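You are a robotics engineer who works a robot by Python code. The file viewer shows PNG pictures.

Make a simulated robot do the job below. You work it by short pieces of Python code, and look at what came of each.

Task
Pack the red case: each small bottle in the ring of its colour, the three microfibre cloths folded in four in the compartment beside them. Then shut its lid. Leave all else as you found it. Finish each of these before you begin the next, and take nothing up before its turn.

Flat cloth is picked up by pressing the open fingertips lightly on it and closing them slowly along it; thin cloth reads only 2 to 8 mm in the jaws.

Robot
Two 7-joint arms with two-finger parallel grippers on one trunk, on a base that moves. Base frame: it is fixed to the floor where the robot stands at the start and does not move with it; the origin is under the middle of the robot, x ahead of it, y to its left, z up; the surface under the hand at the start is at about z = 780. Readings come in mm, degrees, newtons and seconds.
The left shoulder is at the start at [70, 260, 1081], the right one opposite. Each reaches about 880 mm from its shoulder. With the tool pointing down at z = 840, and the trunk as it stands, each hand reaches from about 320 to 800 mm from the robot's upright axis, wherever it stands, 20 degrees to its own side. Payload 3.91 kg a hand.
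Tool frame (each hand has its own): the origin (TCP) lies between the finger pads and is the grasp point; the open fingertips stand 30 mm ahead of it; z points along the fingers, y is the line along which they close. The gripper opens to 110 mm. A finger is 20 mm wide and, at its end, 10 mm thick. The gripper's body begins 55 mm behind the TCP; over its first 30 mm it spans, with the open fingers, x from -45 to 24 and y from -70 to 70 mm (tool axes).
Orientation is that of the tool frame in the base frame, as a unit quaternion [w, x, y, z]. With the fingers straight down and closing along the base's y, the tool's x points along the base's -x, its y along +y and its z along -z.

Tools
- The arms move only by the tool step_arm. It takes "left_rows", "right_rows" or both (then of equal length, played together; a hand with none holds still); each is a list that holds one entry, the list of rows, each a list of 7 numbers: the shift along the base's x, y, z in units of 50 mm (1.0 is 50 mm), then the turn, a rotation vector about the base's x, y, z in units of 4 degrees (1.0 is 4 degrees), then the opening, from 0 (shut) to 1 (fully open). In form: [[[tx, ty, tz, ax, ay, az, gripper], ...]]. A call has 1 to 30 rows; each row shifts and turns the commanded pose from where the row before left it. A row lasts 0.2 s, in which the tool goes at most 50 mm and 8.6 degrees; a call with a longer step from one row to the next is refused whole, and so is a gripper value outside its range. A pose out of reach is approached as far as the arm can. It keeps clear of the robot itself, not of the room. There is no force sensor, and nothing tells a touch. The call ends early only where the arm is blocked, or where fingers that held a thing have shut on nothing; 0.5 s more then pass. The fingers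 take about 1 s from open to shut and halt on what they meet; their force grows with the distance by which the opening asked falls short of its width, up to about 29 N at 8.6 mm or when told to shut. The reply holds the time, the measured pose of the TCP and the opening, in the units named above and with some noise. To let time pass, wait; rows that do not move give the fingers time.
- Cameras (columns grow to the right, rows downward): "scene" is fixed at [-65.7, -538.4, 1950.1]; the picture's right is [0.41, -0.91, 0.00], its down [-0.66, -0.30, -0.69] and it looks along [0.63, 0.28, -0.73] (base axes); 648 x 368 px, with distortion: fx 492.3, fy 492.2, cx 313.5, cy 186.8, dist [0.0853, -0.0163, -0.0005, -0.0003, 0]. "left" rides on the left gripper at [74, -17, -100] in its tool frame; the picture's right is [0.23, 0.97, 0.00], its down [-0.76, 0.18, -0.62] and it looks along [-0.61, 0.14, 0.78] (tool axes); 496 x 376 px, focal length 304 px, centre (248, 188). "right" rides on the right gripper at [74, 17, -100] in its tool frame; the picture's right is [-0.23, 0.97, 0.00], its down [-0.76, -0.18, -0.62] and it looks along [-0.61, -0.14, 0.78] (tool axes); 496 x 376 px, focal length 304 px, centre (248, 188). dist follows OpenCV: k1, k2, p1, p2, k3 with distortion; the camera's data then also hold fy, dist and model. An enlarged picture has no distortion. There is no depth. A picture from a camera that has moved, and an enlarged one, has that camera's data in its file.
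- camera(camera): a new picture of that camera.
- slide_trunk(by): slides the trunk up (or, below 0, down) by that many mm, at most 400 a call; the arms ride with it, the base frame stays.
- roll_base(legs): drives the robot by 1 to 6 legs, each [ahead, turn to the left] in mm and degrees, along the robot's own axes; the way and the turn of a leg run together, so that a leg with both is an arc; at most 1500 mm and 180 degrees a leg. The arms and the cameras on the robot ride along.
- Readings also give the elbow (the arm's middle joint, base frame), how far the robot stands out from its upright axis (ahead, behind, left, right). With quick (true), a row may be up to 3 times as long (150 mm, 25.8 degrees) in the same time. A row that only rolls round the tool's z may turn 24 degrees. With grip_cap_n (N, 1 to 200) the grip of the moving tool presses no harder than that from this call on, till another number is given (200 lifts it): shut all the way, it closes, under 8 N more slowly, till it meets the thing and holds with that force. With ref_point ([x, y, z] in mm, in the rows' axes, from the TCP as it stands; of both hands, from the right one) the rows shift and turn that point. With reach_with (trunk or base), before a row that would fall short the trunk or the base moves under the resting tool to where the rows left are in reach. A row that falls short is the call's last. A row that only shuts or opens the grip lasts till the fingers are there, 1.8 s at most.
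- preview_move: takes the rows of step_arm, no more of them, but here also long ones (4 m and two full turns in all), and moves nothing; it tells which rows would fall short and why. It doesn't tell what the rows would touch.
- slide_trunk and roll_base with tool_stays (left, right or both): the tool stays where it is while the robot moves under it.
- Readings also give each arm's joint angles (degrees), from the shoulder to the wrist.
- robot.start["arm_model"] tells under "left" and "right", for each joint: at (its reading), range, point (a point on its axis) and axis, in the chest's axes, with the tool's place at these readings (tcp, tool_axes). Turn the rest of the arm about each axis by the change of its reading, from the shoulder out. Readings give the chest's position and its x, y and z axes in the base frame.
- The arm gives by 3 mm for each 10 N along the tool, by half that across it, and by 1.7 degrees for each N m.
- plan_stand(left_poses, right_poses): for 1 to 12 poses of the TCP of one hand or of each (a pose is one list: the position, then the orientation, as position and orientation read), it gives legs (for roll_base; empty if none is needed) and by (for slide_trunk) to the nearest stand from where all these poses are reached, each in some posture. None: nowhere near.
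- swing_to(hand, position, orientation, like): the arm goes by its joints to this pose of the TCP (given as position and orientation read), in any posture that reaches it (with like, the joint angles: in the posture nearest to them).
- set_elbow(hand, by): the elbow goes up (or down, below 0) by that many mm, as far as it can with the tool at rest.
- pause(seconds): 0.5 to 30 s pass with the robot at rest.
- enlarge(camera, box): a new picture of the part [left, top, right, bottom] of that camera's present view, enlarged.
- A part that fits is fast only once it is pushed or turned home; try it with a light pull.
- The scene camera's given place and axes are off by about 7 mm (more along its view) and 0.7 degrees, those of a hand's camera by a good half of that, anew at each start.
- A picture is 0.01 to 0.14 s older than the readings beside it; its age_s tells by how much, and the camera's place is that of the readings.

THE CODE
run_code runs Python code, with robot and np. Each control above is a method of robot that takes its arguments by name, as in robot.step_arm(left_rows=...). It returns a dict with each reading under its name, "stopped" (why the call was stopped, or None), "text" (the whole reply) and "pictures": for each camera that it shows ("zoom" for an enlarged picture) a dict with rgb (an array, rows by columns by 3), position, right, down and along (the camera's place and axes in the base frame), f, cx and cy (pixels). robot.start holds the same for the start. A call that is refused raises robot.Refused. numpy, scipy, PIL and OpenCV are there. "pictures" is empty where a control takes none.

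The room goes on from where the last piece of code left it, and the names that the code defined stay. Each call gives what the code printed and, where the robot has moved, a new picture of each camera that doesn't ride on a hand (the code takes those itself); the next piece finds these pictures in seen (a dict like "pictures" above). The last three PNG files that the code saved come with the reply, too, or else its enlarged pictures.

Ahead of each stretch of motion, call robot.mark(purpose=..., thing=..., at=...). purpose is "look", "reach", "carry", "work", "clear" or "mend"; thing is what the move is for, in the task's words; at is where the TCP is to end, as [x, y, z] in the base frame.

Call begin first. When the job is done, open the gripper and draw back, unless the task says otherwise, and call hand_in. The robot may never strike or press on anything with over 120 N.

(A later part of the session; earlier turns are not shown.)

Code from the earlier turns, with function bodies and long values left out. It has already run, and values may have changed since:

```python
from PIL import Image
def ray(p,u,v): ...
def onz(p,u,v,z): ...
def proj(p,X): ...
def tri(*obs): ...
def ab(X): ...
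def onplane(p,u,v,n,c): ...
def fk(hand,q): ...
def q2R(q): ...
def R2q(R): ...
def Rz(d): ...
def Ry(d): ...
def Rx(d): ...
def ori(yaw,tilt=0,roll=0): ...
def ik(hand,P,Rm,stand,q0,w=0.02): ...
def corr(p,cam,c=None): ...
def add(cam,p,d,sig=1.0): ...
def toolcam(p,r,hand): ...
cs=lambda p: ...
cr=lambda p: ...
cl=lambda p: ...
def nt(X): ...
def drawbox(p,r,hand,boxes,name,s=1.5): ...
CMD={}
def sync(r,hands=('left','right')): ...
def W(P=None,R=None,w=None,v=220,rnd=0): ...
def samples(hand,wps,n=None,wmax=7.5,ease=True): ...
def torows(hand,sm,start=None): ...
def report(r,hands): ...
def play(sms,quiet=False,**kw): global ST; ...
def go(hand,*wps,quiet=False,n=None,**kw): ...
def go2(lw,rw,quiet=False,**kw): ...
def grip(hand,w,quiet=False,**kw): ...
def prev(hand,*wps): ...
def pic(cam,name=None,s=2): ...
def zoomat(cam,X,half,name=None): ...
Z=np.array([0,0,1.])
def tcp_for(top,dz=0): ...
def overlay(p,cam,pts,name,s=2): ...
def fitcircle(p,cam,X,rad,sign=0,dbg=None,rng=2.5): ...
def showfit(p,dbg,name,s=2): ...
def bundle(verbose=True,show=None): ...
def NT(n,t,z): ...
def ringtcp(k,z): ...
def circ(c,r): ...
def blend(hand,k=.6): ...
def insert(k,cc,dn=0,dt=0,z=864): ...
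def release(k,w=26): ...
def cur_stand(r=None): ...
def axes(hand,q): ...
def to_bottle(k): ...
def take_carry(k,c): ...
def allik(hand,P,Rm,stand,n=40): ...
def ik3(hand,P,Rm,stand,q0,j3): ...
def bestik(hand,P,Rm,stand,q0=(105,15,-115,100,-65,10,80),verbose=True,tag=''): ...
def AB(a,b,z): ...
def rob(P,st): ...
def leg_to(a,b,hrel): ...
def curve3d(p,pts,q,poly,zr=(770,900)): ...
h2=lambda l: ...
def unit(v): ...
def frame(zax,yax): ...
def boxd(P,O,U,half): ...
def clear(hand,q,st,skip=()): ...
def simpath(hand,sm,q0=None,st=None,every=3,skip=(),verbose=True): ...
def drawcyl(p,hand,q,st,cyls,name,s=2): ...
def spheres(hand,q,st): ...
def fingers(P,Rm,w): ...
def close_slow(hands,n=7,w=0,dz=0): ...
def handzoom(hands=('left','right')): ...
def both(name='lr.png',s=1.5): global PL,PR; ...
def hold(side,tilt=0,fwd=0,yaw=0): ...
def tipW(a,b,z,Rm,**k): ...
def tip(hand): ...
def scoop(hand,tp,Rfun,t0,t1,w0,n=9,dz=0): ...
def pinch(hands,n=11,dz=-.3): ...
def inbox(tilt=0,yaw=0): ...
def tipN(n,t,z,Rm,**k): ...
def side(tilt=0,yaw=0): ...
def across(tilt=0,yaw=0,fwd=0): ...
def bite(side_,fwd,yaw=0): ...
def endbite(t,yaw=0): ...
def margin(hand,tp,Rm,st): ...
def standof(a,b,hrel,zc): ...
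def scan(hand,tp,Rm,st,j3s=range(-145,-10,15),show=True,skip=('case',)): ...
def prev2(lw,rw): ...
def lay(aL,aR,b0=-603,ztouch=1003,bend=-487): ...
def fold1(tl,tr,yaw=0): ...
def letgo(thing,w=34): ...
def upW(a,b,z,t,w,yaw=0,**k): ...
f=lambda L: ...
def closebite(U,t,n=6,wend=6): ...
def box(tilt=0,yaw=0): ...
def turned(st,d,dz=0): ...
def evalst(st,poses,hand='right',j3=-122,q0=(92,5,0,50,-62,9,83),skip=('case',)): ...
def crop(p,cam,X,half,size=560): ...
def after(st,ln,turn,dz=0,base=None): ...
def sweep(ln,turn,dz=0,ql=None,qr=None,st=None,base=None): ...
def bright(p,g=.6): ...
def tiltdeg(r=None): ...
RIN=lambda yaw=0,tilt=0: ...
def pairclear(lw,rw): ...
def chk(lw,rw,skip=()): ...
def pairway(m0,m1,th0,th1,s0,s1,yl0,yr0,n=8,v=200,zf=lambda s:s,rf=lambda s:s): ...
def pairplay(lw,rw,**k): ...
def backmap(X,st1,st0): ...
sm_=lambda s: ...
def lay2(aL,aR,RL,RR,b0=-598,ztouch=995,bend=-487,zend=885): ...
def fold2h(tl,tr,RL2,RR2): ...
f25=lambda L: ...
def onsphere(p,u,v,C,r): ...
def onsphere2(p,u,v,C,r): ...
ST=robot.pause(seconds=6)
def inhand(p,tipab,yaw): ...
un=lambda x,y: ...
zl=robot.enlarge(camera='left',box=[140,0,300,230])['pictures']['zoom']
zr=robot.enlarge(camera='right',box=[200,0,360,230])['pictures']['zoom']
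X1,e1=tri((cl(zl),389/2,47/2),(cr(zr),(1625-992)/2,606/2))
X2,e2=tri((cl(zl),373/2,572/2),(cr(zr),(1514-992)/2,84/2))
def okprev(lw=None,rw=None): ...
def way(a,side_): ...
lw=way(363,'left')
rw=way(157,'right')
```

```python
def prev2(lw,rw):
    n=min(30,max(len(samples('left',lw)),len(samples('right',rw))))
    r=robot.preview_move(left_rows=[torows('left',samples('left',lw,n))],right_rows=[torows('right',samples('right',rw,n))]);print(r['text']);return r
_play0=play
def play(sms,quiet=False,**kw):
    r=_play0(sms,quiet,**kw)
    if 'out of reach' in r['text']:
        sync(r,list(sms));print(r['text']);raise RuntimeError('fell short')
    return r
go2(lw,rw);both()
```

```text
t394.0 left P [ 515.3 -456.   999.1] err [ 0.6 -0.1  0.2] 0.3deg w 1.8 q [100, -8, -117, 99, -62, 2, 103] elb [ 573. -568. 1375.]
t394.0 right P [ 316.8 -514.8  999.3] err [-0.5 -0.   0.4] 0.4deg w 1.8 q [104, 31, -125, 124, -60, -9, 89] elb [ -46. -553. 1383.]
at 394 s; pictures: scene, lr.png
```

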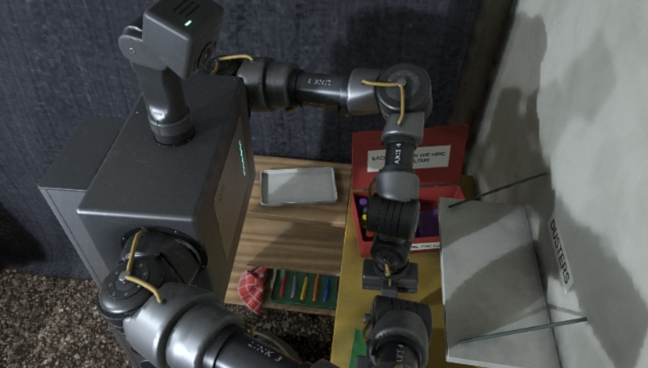

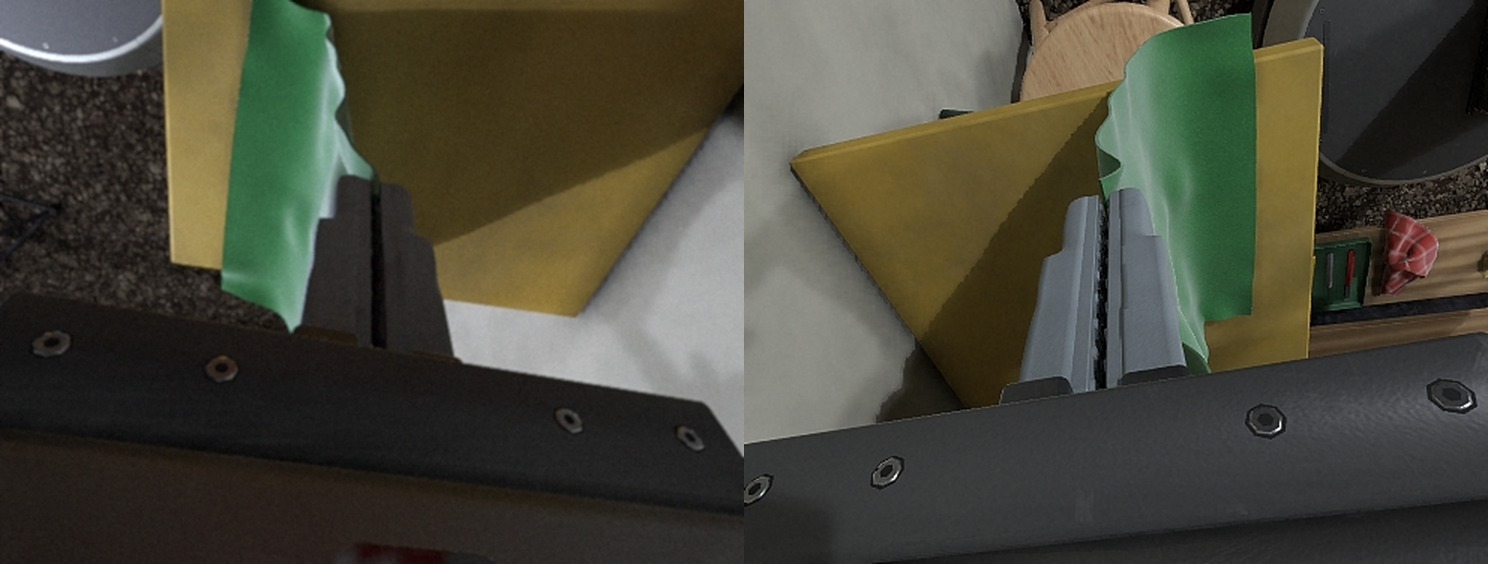

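```python
X2,e2=tri((cl(PL),223/1.5,290/1.5),(cr(PR),(1250-744)/1.5,14/1.5));print(ab(X2),e2)
print([ab(onz(cr(PR),(x-744)/1.5,y/1.5,782)).round(1) for x,y in [(1251,314),(1254,200),(1255,100),(1215,320)]],[ab(onz(cl(PL),x/1.5,y/1.5,782)).round(1) for x,y in [(251,3),(238,110),(227,220)]])
def way(a,side_): return [tipW(a,-607,925,hold(side_,0,8),v=90,rnd=10),tipW(a,-612,893,hold(side_,0,8),v=80)]
lw=way(363,'left');rw=way(157,'right');chk(lw,rw)
if okprev(lw,rw): go2(lw,rw);both()
```

```text
[ 147.4 -513.1  777.8] [0.7, 0.7]
[array([ 392.1, -524.1,  782. ]), array([ 272.3, -516.2,  782. ]), array([ 197.3, -512.3,  782. ]), array([ 394.4, -557.1,  782. ])] [array([ 380.8, -523.2,  782. ]), array([ 315.4, -519. ,  782. ]), array([ 225.8, -515.1,  782. ])]
left rows 6 end q [  92.  -10. -124.   90.  -57.   -6.   98.] elb [ 557. -570. 1317.] err 0.0 [(40, 'wallshelf', 'housing', 0), (109, 'rod2', 'housing', 0), (137, 'rod1', 'cam', 0)]
right rows 6 end q [  93.   29. -128.  113.  -54.  -19.   82.] elb [ -34. -564. 1322.] err 0.0 [(40, 'wallshelf', 'housing', 0), (57, 'rod2', 'housing', 0), (187, 'table', 'housing', 5), (217, 'wall', 'housing', 2)]
pair (110, 'J6', 'J6', 0)
every row is in reach
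t396.3 left P [ 522.2 -479.   922.2] err [ 0.6 -0.1  0.5] 0.4deg w 1.8 q [90, -9, -121, 89, -60, -7, 96] elb [ 565. -570. 1306.]
t396.3 right P [ 323.4 -537.7  922.2] err [-0.7  0.1  0.5] 0.2deg w 1.8 q [91, 31, -124, 113, -57, -20, 81] elb [ -43. -560. 1311.]
at 396 s; pictures: scene, lr.png
```

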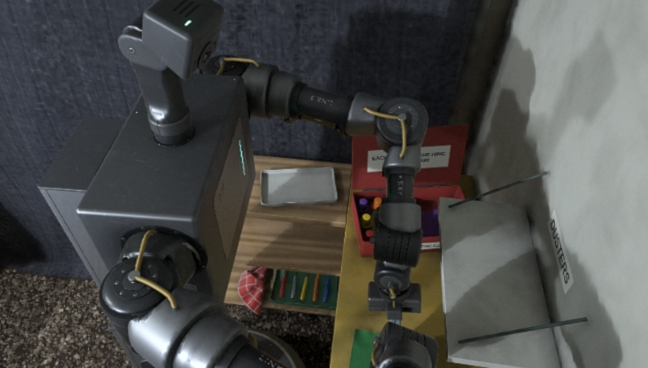

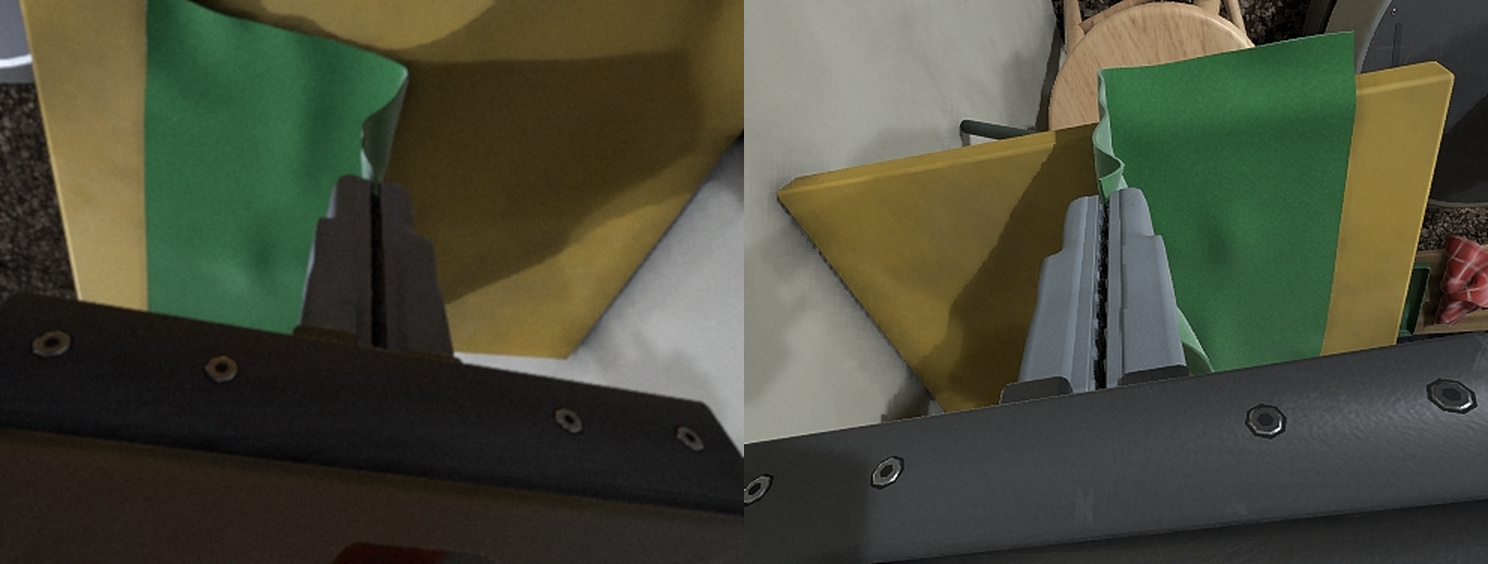

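```python
print([ab(onz(cl(PL),x/1.5,y/1.5,782)).round(1) for x,y in [(185,1),(230,15),(280,28),(330,38),(380,55),(408,68),(147,20),(145,150),(148,300)]])
for z_ in (776,782): print([ab(onz(cr(PR),(x-744)/1.5,y/1.5,z_)).round(1) for x,y in [(1353,32),(1250,48),(1170,63),(1105,70),(1355,80),(1322,352)]])
```

```text
[array([ 388.4, -538.8,  782. ]), array([ 387.2, -557.8,  782. ]), array([ 386.7, -580.1,  782. ]), array([ 387.5, -603.5,  782. ]), array([ 385.3, -629. ,  782. ]), array([ 382.4, -644.5,  782. ]), array([ 377.4, -522.8,  782. ]), array([ 314.8, -518.5,  782. ]), array([ 207.6, -514.3,  782. ])]
[array([ 147.6, -514.1,  776. ]), array([ 145.2, -558.2,  776. ]), array([ 144.2, -595.6,  776. ]), array([ 141. , -627.8,  776. ]), array([ 168.9, -511.5,  776. ]), array([ 361.8, -518.1,  776. ])]
[array([ 146. , -515.6,  782. ]), array([ 143.6, -558.6,  782. ]), array([ 142.7, -595.1,  782. ]), array([ 139.6, -626.4,  782. ]), array([ 166.8, -513.1,  782. ]), array([ 354.8, -519.6,  782. ])]
at 396 s; pictures: none, as the robot has not moved
```

```python
RL2=hold('left',0,15,-2.3);RR2=hold('right',0,15,-2.3)
l0=tip('left');r0=tip('right');tl=(377,-534,790);tr=(157,-524,790)
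mid=lambda p0,p1:(p0[0]+.8*(p1[0]-p0[0]),p0[1]+.6*(p1[1]-p0[1]),p0[2]+.36*(p1[2]-p0[2]))
lw=[tipW(*mid(l0,tl),RL2,v=100,rnd=40),tipW(*tl,RL2,v=80)];rw=[tipW(*mid(r0,tr),RR2,v=100,rnd=40),tipW(*tr,RR2,v=80)];chk(lw,rw)
if okprev(lw,rw):
    robot.mark(purpose='work',thing='green microfibre cloth',at=lw[-1]['P'].tolist())
    go2(lw,rw);both()
```

```text
left rows 9 end q [  77.  -12. -131.   95.  -57.  -31.  104.] elb [ 546. -552. 1219.] err 0.0 [(70, 'wallshelf', 'J6', 0), (76, 'table', 'housing', 8), (111, 'rod1', 'elbow', 8), (136, 'rod2', 'J6', 0)]
right rows 10 end q [  74.   28. -130.  117.  -49.  -48.   85.] elb [ -32. -545. 1206.] err 0.0 [(69, 'wallshelf', 'J5', 0), (77, 'table', 'housing', 9), (78, 'rod2', 'J5', 0)]
pair (112, 'J6', 'J6', 0)
every row is in reach
t399.1 left P [ 512.3 -396.9  818.5] err [ 0.3 -0.1  0.5] 0.3deg w 1.8 q [72, -8, -123, 94, -64, -34, 99] elb [ 570. -549. 1192.]
t399.1 right P [ 298.4 -449.6  818.5] err [0.1 0.4 0.5] 0.4deg w 1.8 q [71, 31, -125, 117, -53, -49, 83] elb [ -45. -533. 1193.]
at 399 s; pictures: scene, lr.png
```

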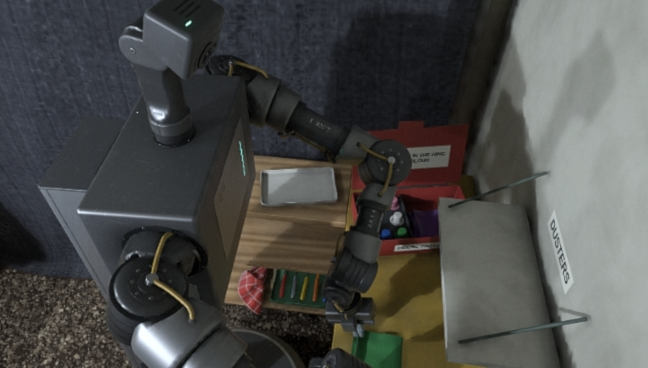

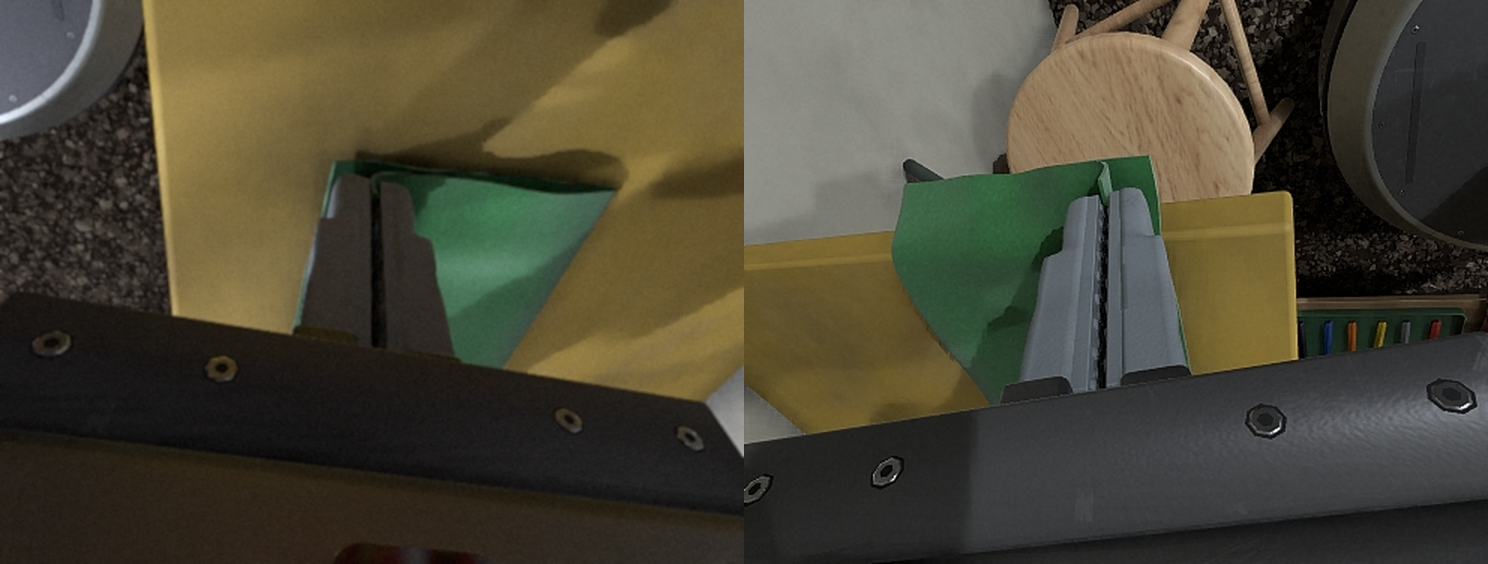

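```python
def letgo2(thing,up=55,back=np.zeros(3)):
    robot.mark(purpose='clear',thing=thing,at=(CMD['left'][0]+Z*up+back).tolist())
    play({h:[(CMD[h][0]+Z*1.5,CMD[h][1],22/110),(CMD[h][0]+Z*3,CMD[h][1],24/110),(CMD[h][0]+Z*4,CMD[h][1],26/110)] for h in ('left','right')},quiet=True)
    go2([W(CMD['left'][0]+Z*up+back,w=40,v=130)],[W(CMD['right'][0]+Z*up+back,w=40,v=130)])
letgo2('green microfibre cloth');both();z=zoomat('scene',AB(340,-580,785),45);bright(z,.8).resize((1296,744),Image.LANCZOS).save('z.png');ZS=z
```

```text
t401.4 left P [ 512.6 -396.8  877.8] err [ 0.6 -0.   0.8] 0.2deg w 40.2 q [78, -8, -118, 103, -72, -32, 108] elb [ 572. -561. 1231.]
t401.4 right P [ 297.7 -449.   877.9] err [-0.6  1.   0.9] 0.1deg w 40.2 q [78, 30, -124, 127, -65, -46, 98] elb [ -38. -551. 1235.]
at 401 s; pictures: scene, lr.png, z.png
```

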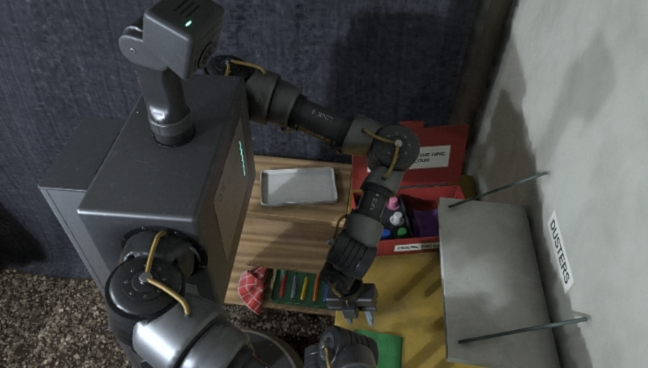

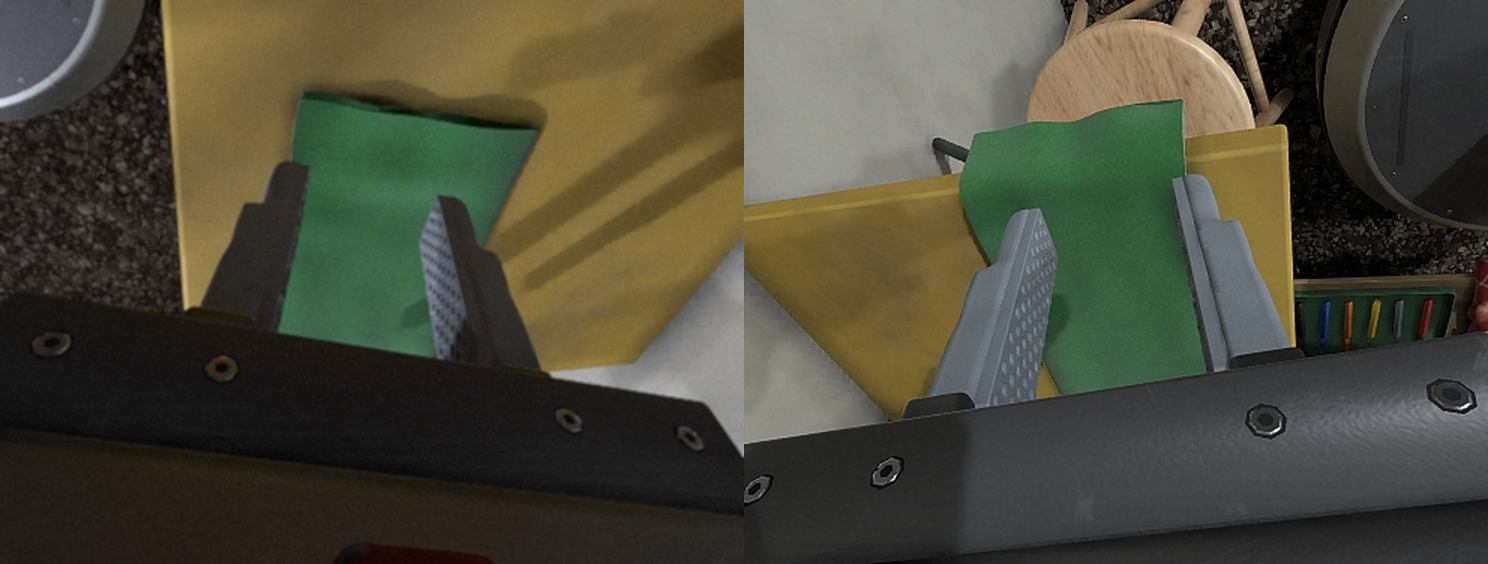

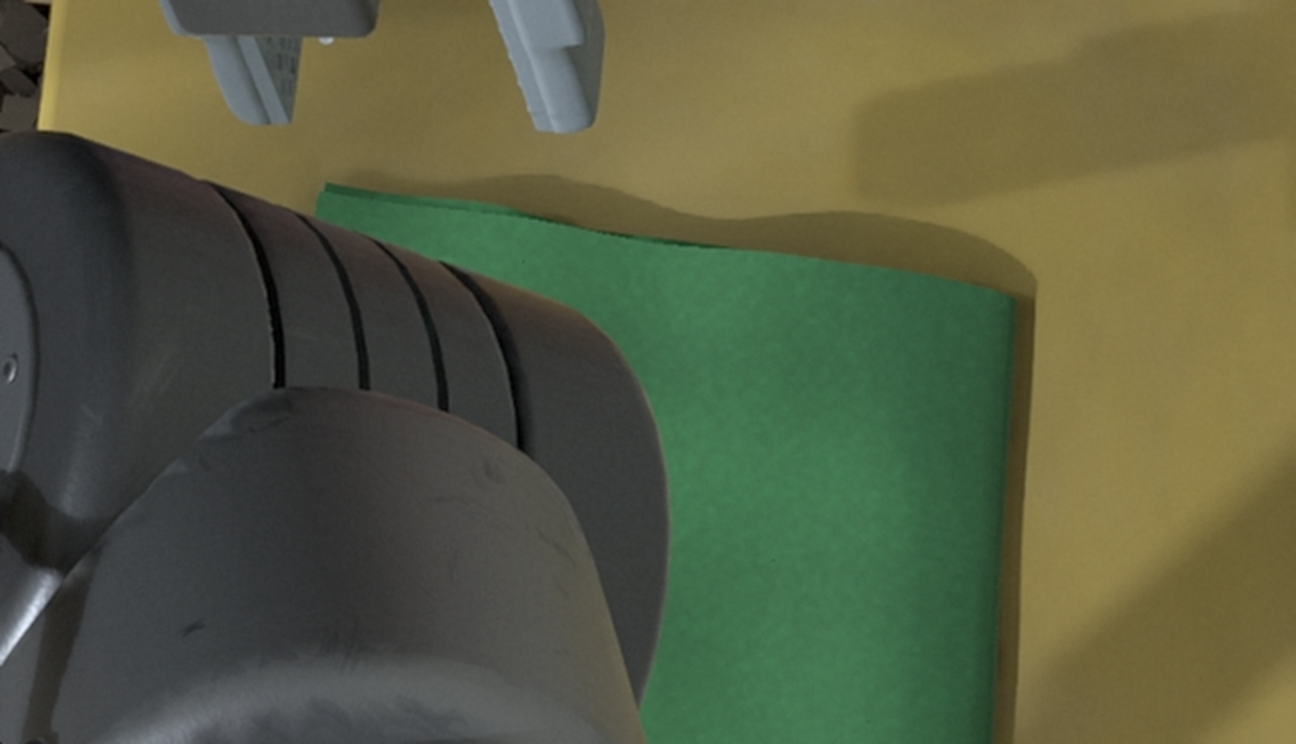

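```python
print([ab(onz(cl(PL),x/1.5,y/1.5,784)).round(1) for x,y in [(303,93),(400,112),(470,122),(538,129)]],[ab(onz(cr(PR),(x-744)/1.5,y/1.5,780)).round(1) for x,y in [(1182,100),(1075,120),(973,135)]])
lw=[tipW(450,-515,935,hold('left',0,5),v=200,rnd=40),tipW(484,-482,1015,hold('left'),w=36,v=120)]
rw=[tipW(255,-555,862,Rz(42)@hold('right',0,5),w=38,v=150,rnd=40),tipW(373,-574,815,across(0,-2),v=120)]
chk(lw,rw)
if okprev(lw,rw):
    robot.mark(purpose='reach',thing='green microfibre cloth',at=AB(373,-574,811).tolist())
    go2(lw,rw);both();handzoom(('right',))
```

```text
[array([ 389.5, -522.8,  784. ]), array([ 386.2, -566.2,  784. ]), array([ 385.2, -601.9,  784. ]), array([ 385.4, -640.3,  784. ])] [array([ 147.3, -508.7,  780. ]), array([ 147.1, -556.7,  780. ]), array([ 145. , -610.6,  780. ])]
left rows 8 end q [  99.   11. -104.  134.  -76.   -2.  120.] elb [ 692. -571. 1370.] err 0.0 [(111, 'wallshelf', 'elbow', 0), (117, 'rod1', 'elbow', 0), (151, 'table', 'housing', 0), (183, 'case', 'cam', 1)]
right rows 14 end q [  80.   -4. -124.   87.  -56.   -8.    5.] elb [ 180. -582. 1242.] err 0.0 [(42, 'wallshelf', 'J5', 12), (74, 'rod2', 'J5', 7), (116, 'table', 'housing', 13)]
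pair (34, 'housing', 'J5', 13)
every row is in reach
t404.6 left P [ 602.2 -323.1 1044.3] err [0.7 0.5 0.3] 0.3deg w 37.2 q [102, 10, -108, 134, -70, -2, 120] elb [ 687. -568. 1393.]
t404.6 right P [ 521.  -443.   844.9] err [-0.4  0.5  0.9] 0.4deg w 37.2 q [80, -3, -123, 87, -58, -8, 4] elb [ 176. -582. 1239.]
at 405 s; pictures: scene, lr.png, hz.png
```

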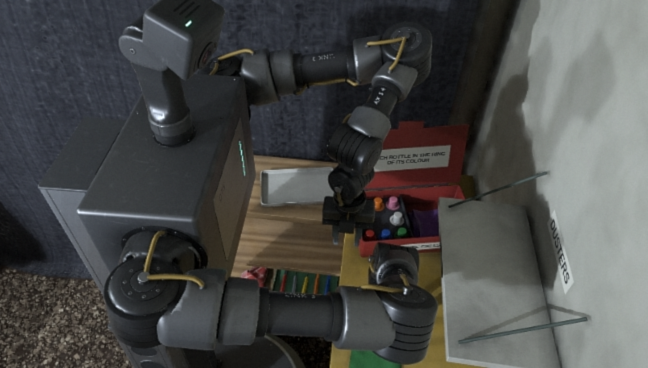

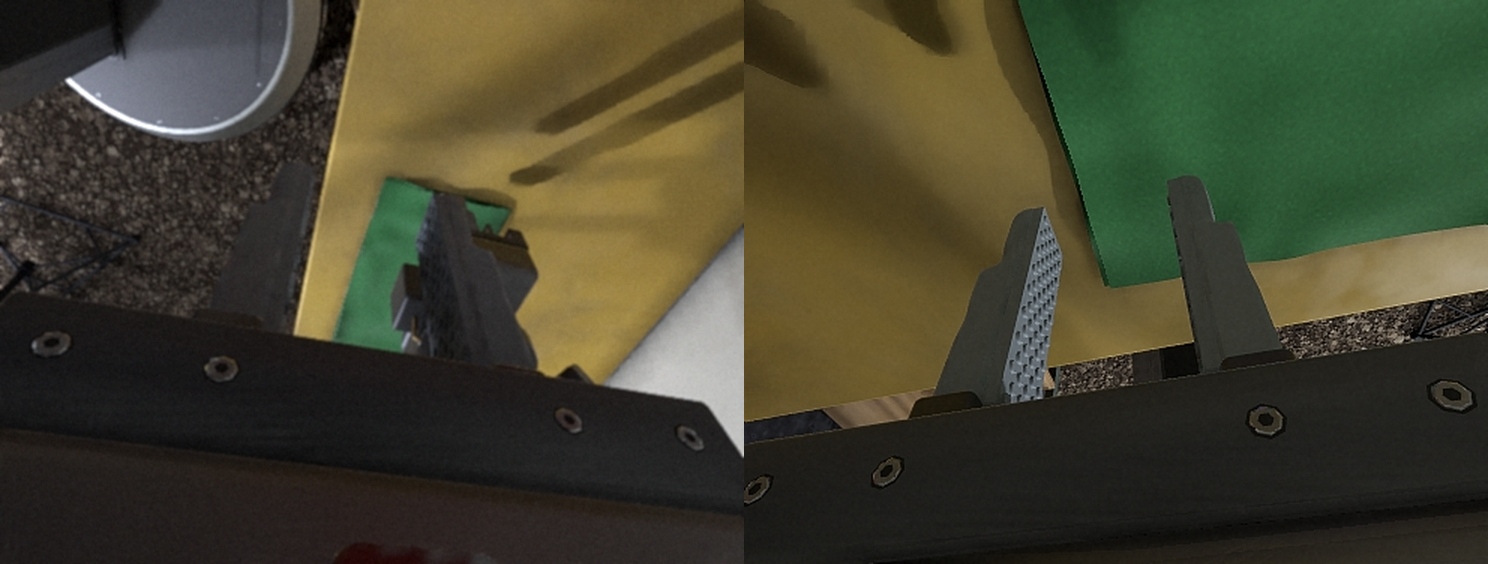

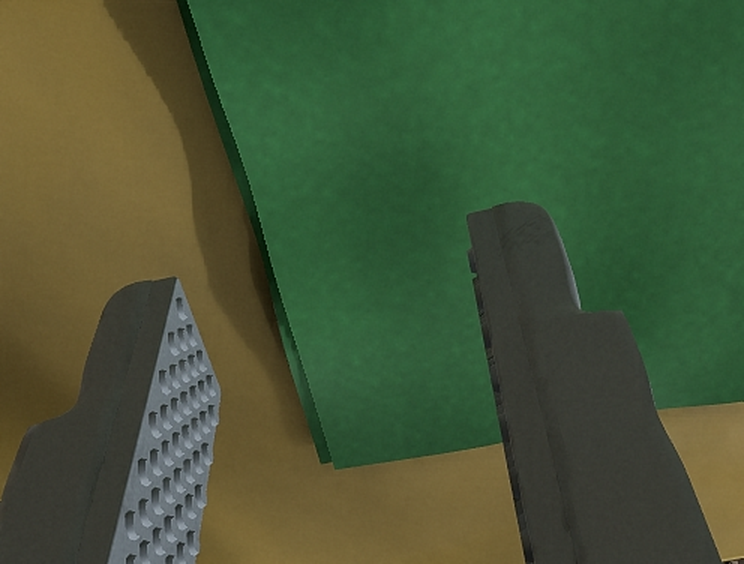

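```python
blend('right',.8)
E=[ab(onz(cr(PR),(x-744)/1.5,y/1.5,782.5)).round(1) for x,y in [(1018,0),(1050,100),(1068,160),(1085,215),(1105,287)]];print(E)
ae=np.interp(-574,[e[1] for e in E],[e[0] for e in E]);ac=ae+3.5-18.5;print(ae,ac)
go('right',tipW(ac,-574,789,across(0,-2),v=70),tipW(ac,-574,781.2,across(0,-2),v=25))
pinch(['right'],n=5,dz=0);both();z=robot.enlarge(camera='right',box=[130,0,400,205])['pictures']['zoom'];bright(z,.7).resize((992,752),Image.LANCZOS).save('a.png')
```

```text
[array([ 385.7, -634.6,  782.5]), array([ 386.5, -604.8,  782.5]), array([ 387.5, -583. ,  782.5]), array([ 388.3, -559.3,  782.5]), array([ 390.7, -521.5,  782.5])]
387.80379746835445 372.80379746835445
t405.8 right P [ 521.8 -443.8  812.1] err [ 0.5 -0.2  1.9] 0.3deg w 37.4 q [76, -4, -124, 82, -55, -9, 1] elb [ 182. -574. 1214.]
t412.9 right P [ 521.5 -443.3  812. ] err [0.2 0.3 1.8] 0.3deg w 7.9 q [76, -5, -125, 82, -55, -9, 2] elb [ 185. -574. 1216.]
at 413 s; pictures: scene, lr.png, a.png
```

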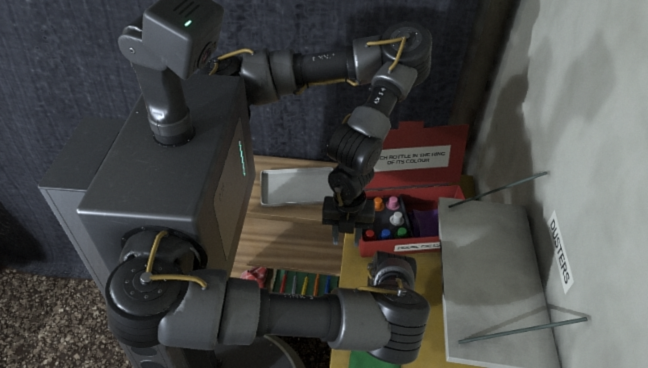

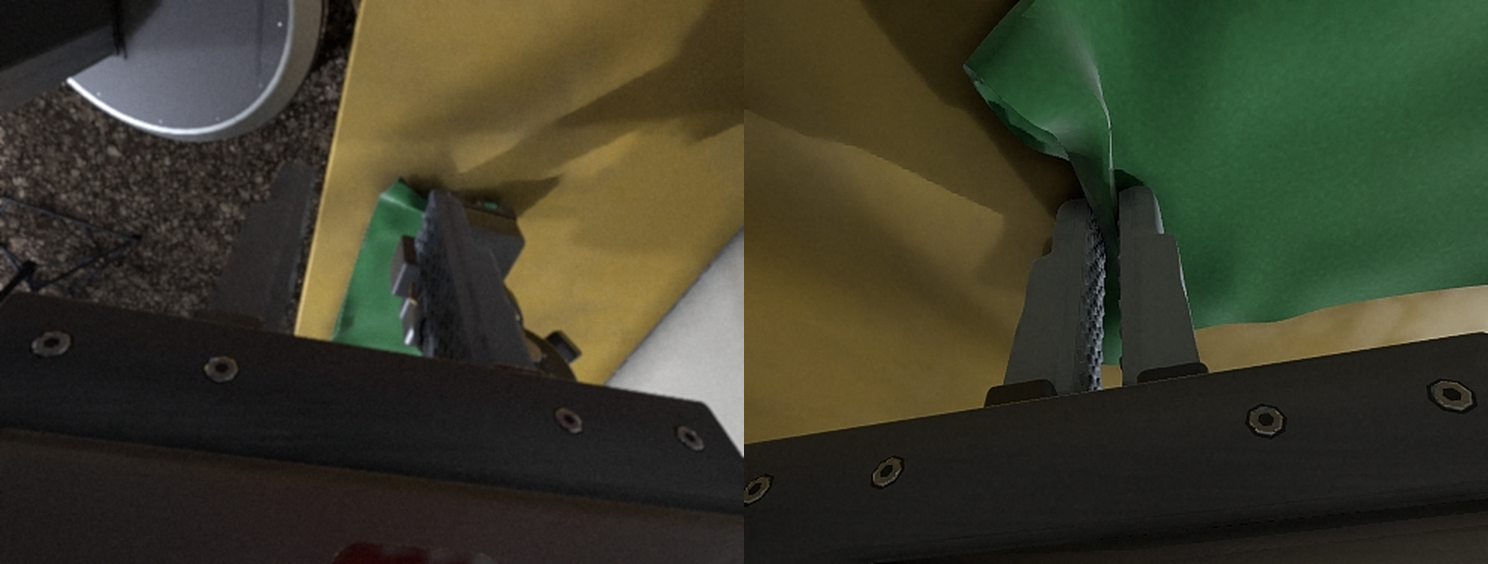

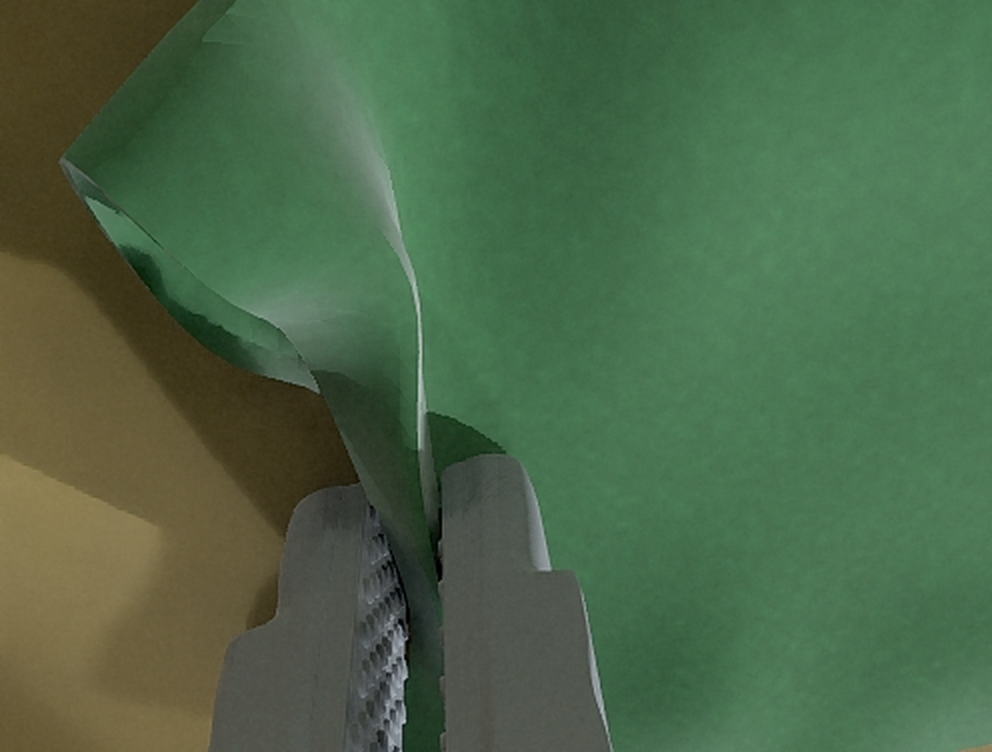

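```python
robot.mark(purpose='work',thing='green microfibre cloth',at=AB(170,-565,818).tolist())
wps=[tipW(372,-574,790,across(0,-2),v=18),tipW(362,-573.5,818,across(0,-2),v=80,rnd=15),tipW(325,-572,852,across(4,-2),v=110,rnd=25),tipW(275,-570,860,across(10,-2),v=110,rnd=25),tipW(228,-568,838,across(20,-2),v=100)]
simpath('right',samples('right',wps),skip=('table',))
go('right',*wps);both();bright(PR,.8).resize((992,752),Image.LANCZOS).save('r.png');z=zoomat('left',AB(240,-570,795),60);bright(z,.7).resize((992,752),Image.LANCZOS).save('b.png');ZL=z
```

```text
right rows 13 end q [  80.   34. -124.  109.  -35.  -13.  -21.] elb [ -64. -541. 1250.] err 0.0 [(41, 'wallshelf', 'J5', 0), (52, 'rod2', 'J5', 9), (145, 'rod1', 'J5', 0), (198, 'wall', 'cam', 6)]
t416.1 right P [ 371.4 -481.6  865.5] err [0.2 0.1 0.2] 0.2deg w 7.6 q [80, 35, -123, 109, -35, -13, -21] elb [ -66. -540. 1248.]
at 416 s; pictures: scene, lr.png, r.png, b.png
```

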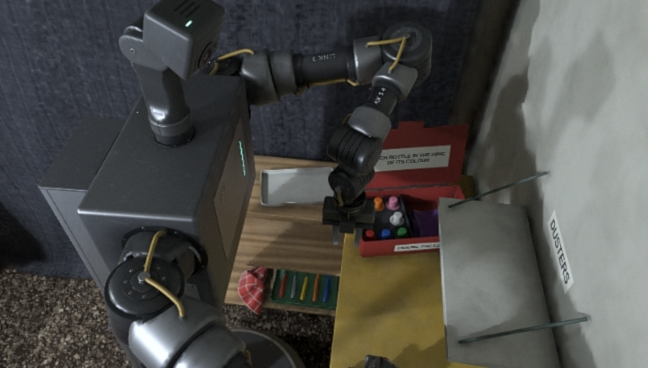

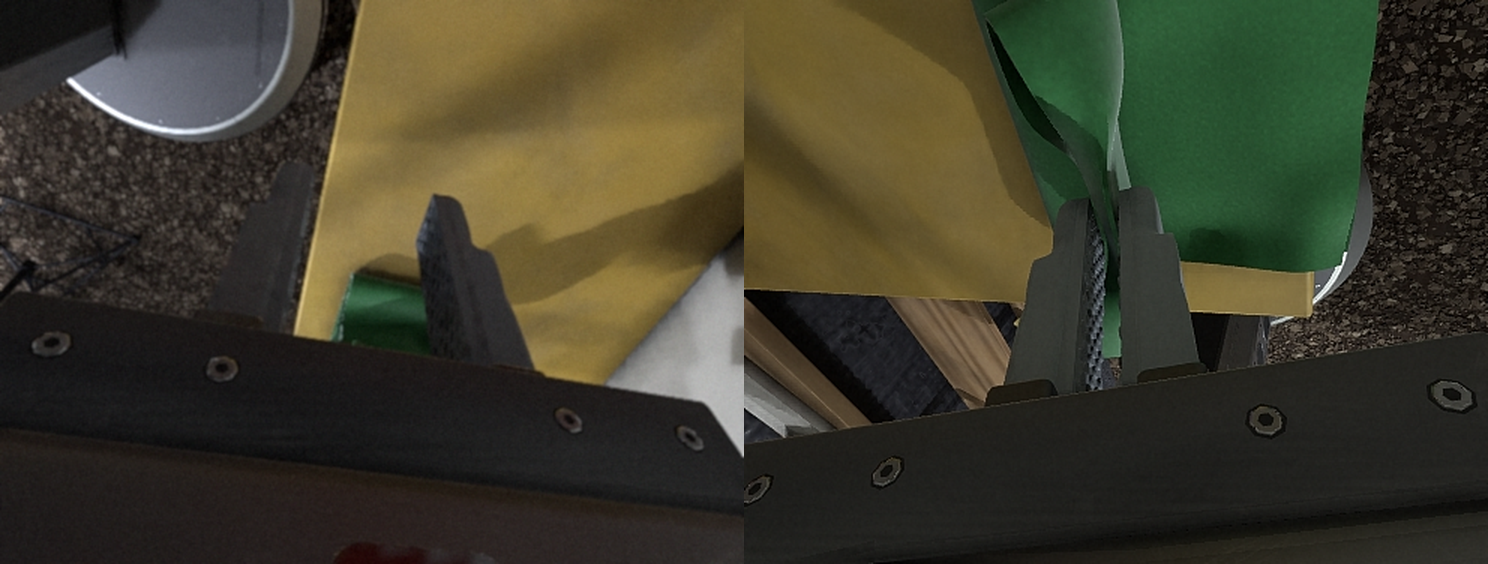

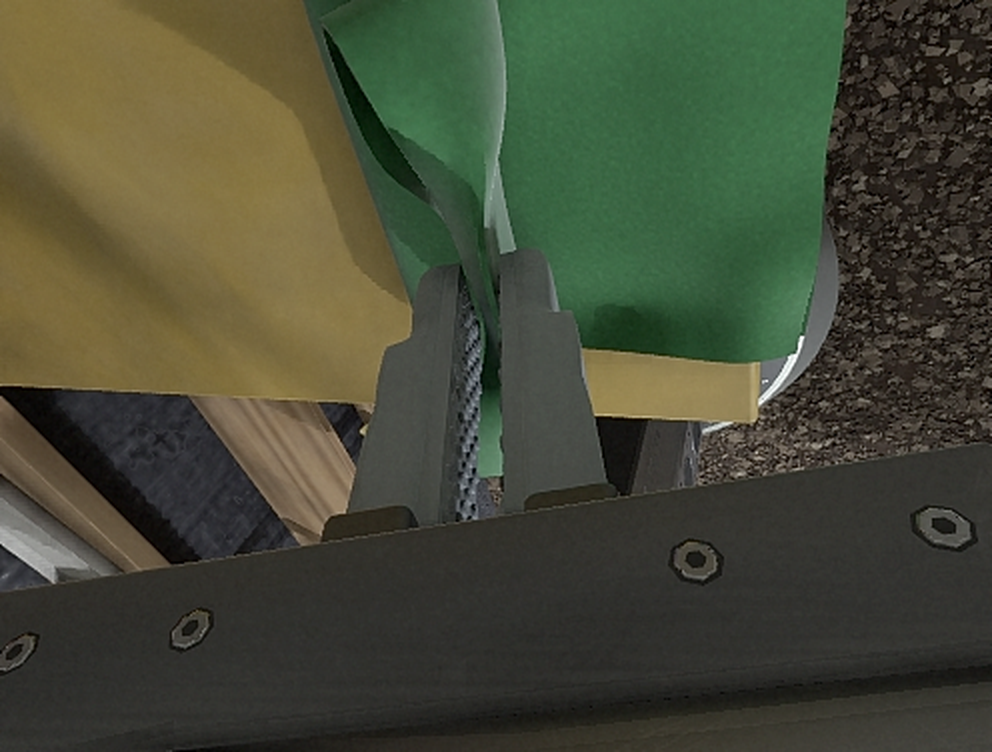

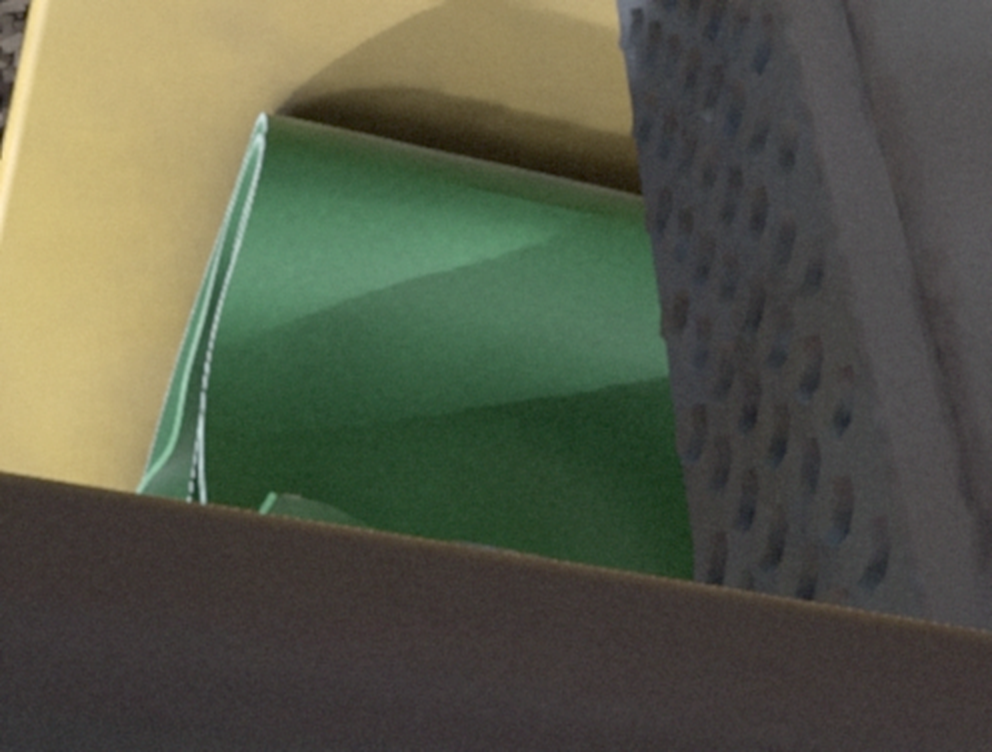

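```python
for z_ in (778,784): print([ab(onz(cr(PR),x/2,y/2,z_)).round(1) for x,y in [(843,20),(826,180),(803,335),(760,361),(590,349)]])
for z_ in (795,805): print([ab(onz(cl(ZL),x/2,y/2,z_)).round(1) for x,y in [(263,115),(640,195),(140,490),(205,500)]])
a0=ab(onz(cr(PR),833/2,110/2,782))[0];print(a0)
wps=[tipW(a0+46,-566.5,815,endbite(34,-2),v=70,rnd=10),tipW(a0+29,-566,799,endbite(48,-2),v=60)]
if 145<a0<170 and okprev(None,wps):
    go('right',*wps);both();bright(PR,.8).resize((992,752),Image.LANCZOS).save('r.png');z=zoomat('left',AB(240,-570,795),60);bright(z,.7).resize((992,752),Image.LANCZOS).save('b.png');ZL=z
```

```text
[array([ 154.5, -598.3,  778. ]), array([ 155.8, -560.6,  778. ]), array([ 159.5, -509.8,  778. ]), array([ 171.9, -499.1,  778. ]), array([ 229.5, -504.2,  778. ])]
[array([ 154.9, -599.7,  784. ]), array([ 156.2, -563.3,  784. ]), array([ 159.7, -514.3,  784. ]), array([ 171.7, -504. ,  784. ]), array([ 227.3, -508.9,  784. ])]
[array([ 291.3, -513.2,  795. ]), array([ 289.4, -583.4,  795. ]), array([ 193.4, -509.2,  795. ]), array([ 193.6, -522.3,  795. ])]
[array([ 298.8, -511.8,  805. ]), array([ 297. , -580.1,  805. ]), array([ 203.7, -507.9,  805. ]), array([ 203.9, -520.8,  805. ])]
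155.5282071889818
every row is in reach
t418.0 right P [ 317.9 -495.6  819.1] err [ 0.2 -0.5  0.7] 0.2deg w 7.3 q [64, 49, -121, 94, -6, 16, -47] elb [-144. -457. 1188.]
at 418 s; pictures: scene, lr.png, r.png, b.png
```

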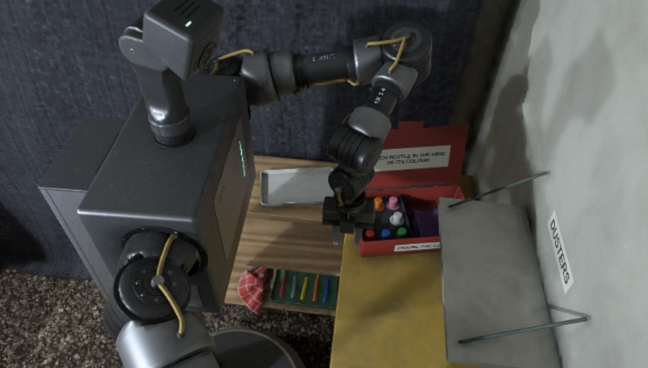

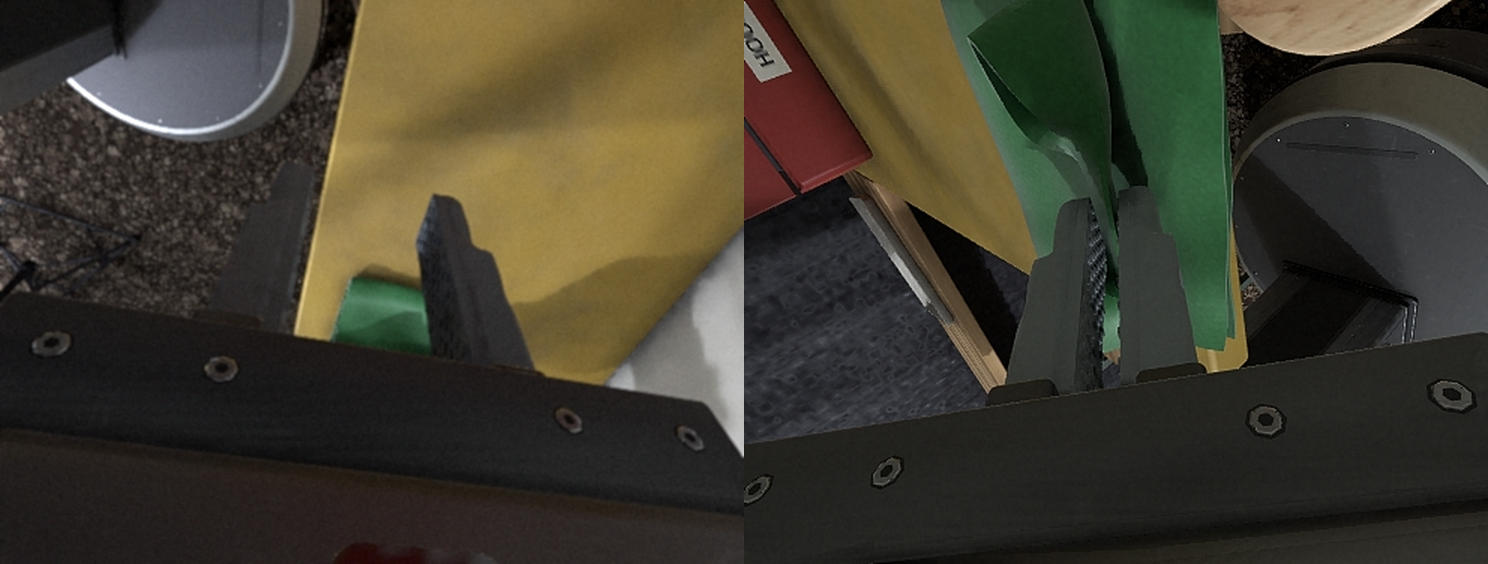

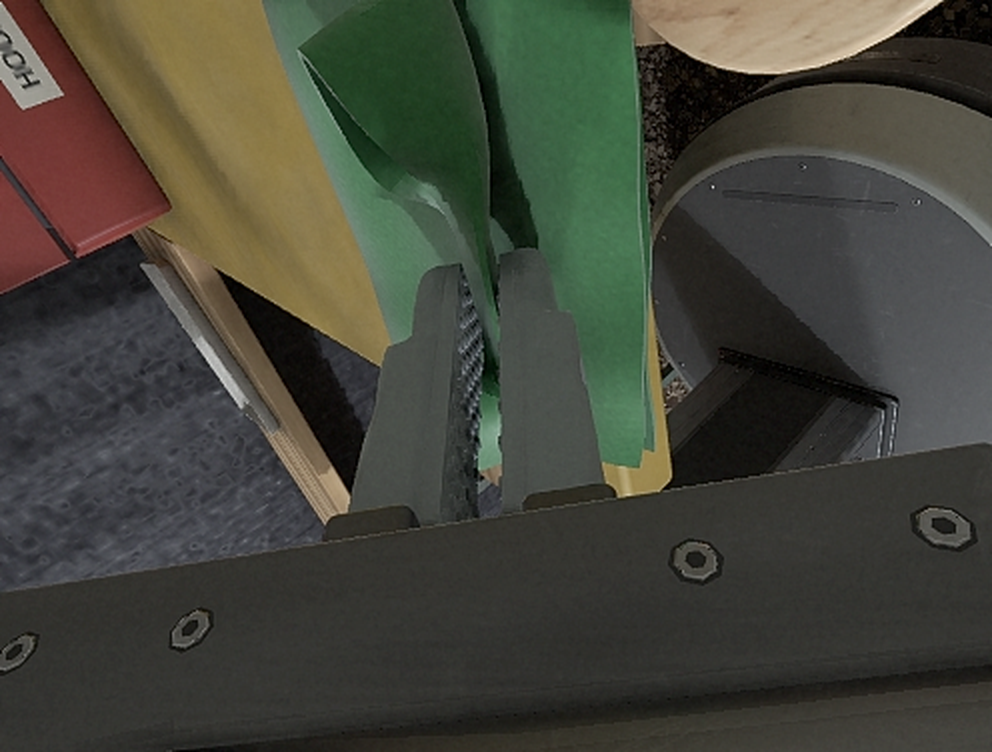

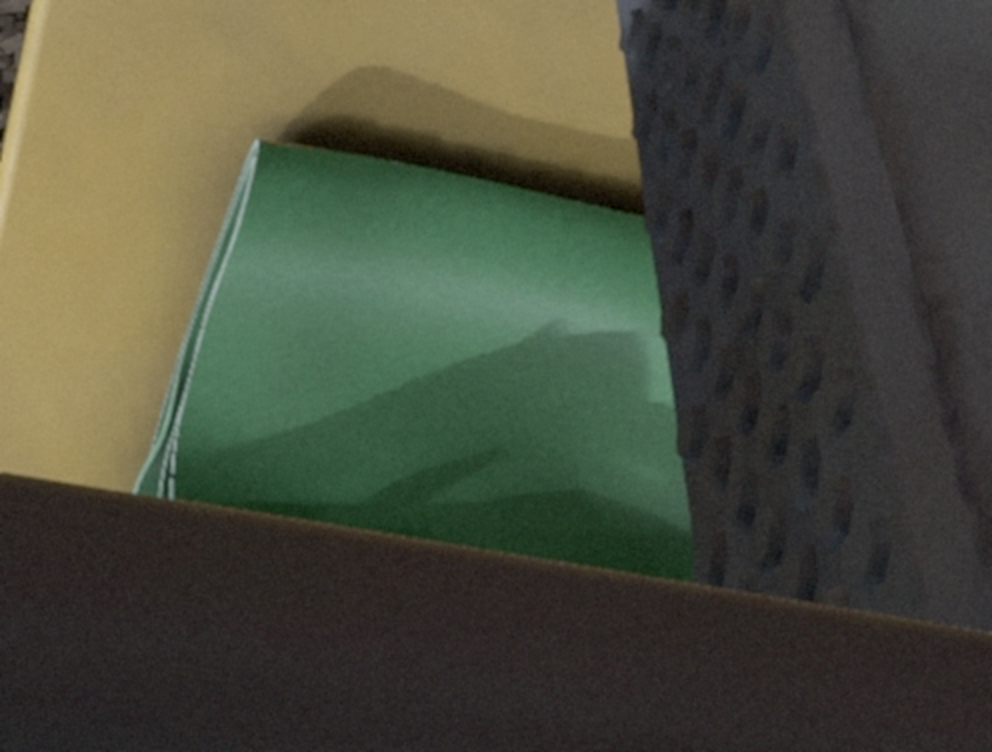

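```python
def slipout(thing,w1=24,w2=32,back=42):
    Rm=CMD['right'][1];up=-Rm[:,1];P0_=CMD['right'][0]
    robot.mark(purpose='clear',thing=thing,at=(P0_+up*12-Rm[:,2]*back).tolist())
    go('right',W(P0_+up*8,w=w1,v=20),n=3,quiet=True)
    go('right',W(P0_+up*12-Rm[:,2]*back,w=w2,v=60))
slipout('green microfibre cloth')
both();bright(PR,.8).resize((992,752),Image.LANCZOS).save('r.png');z=zoomat('left',AB(240,-570,795),60);bright(z,.7).resize((992,752),Image.LANCZOS).save('b.png');ZL=z
```

```text
t420.4 right P [ 295.1 -500.6  855.9] err [-0.1  0.4  0.5] 0.2deg w 32.2 q [69, 54, -123, 99, -9, 17, -47] elb [-167. -446. 1220.]
at 420 s; pictures: scene, lr.png, r.png, b.png
```

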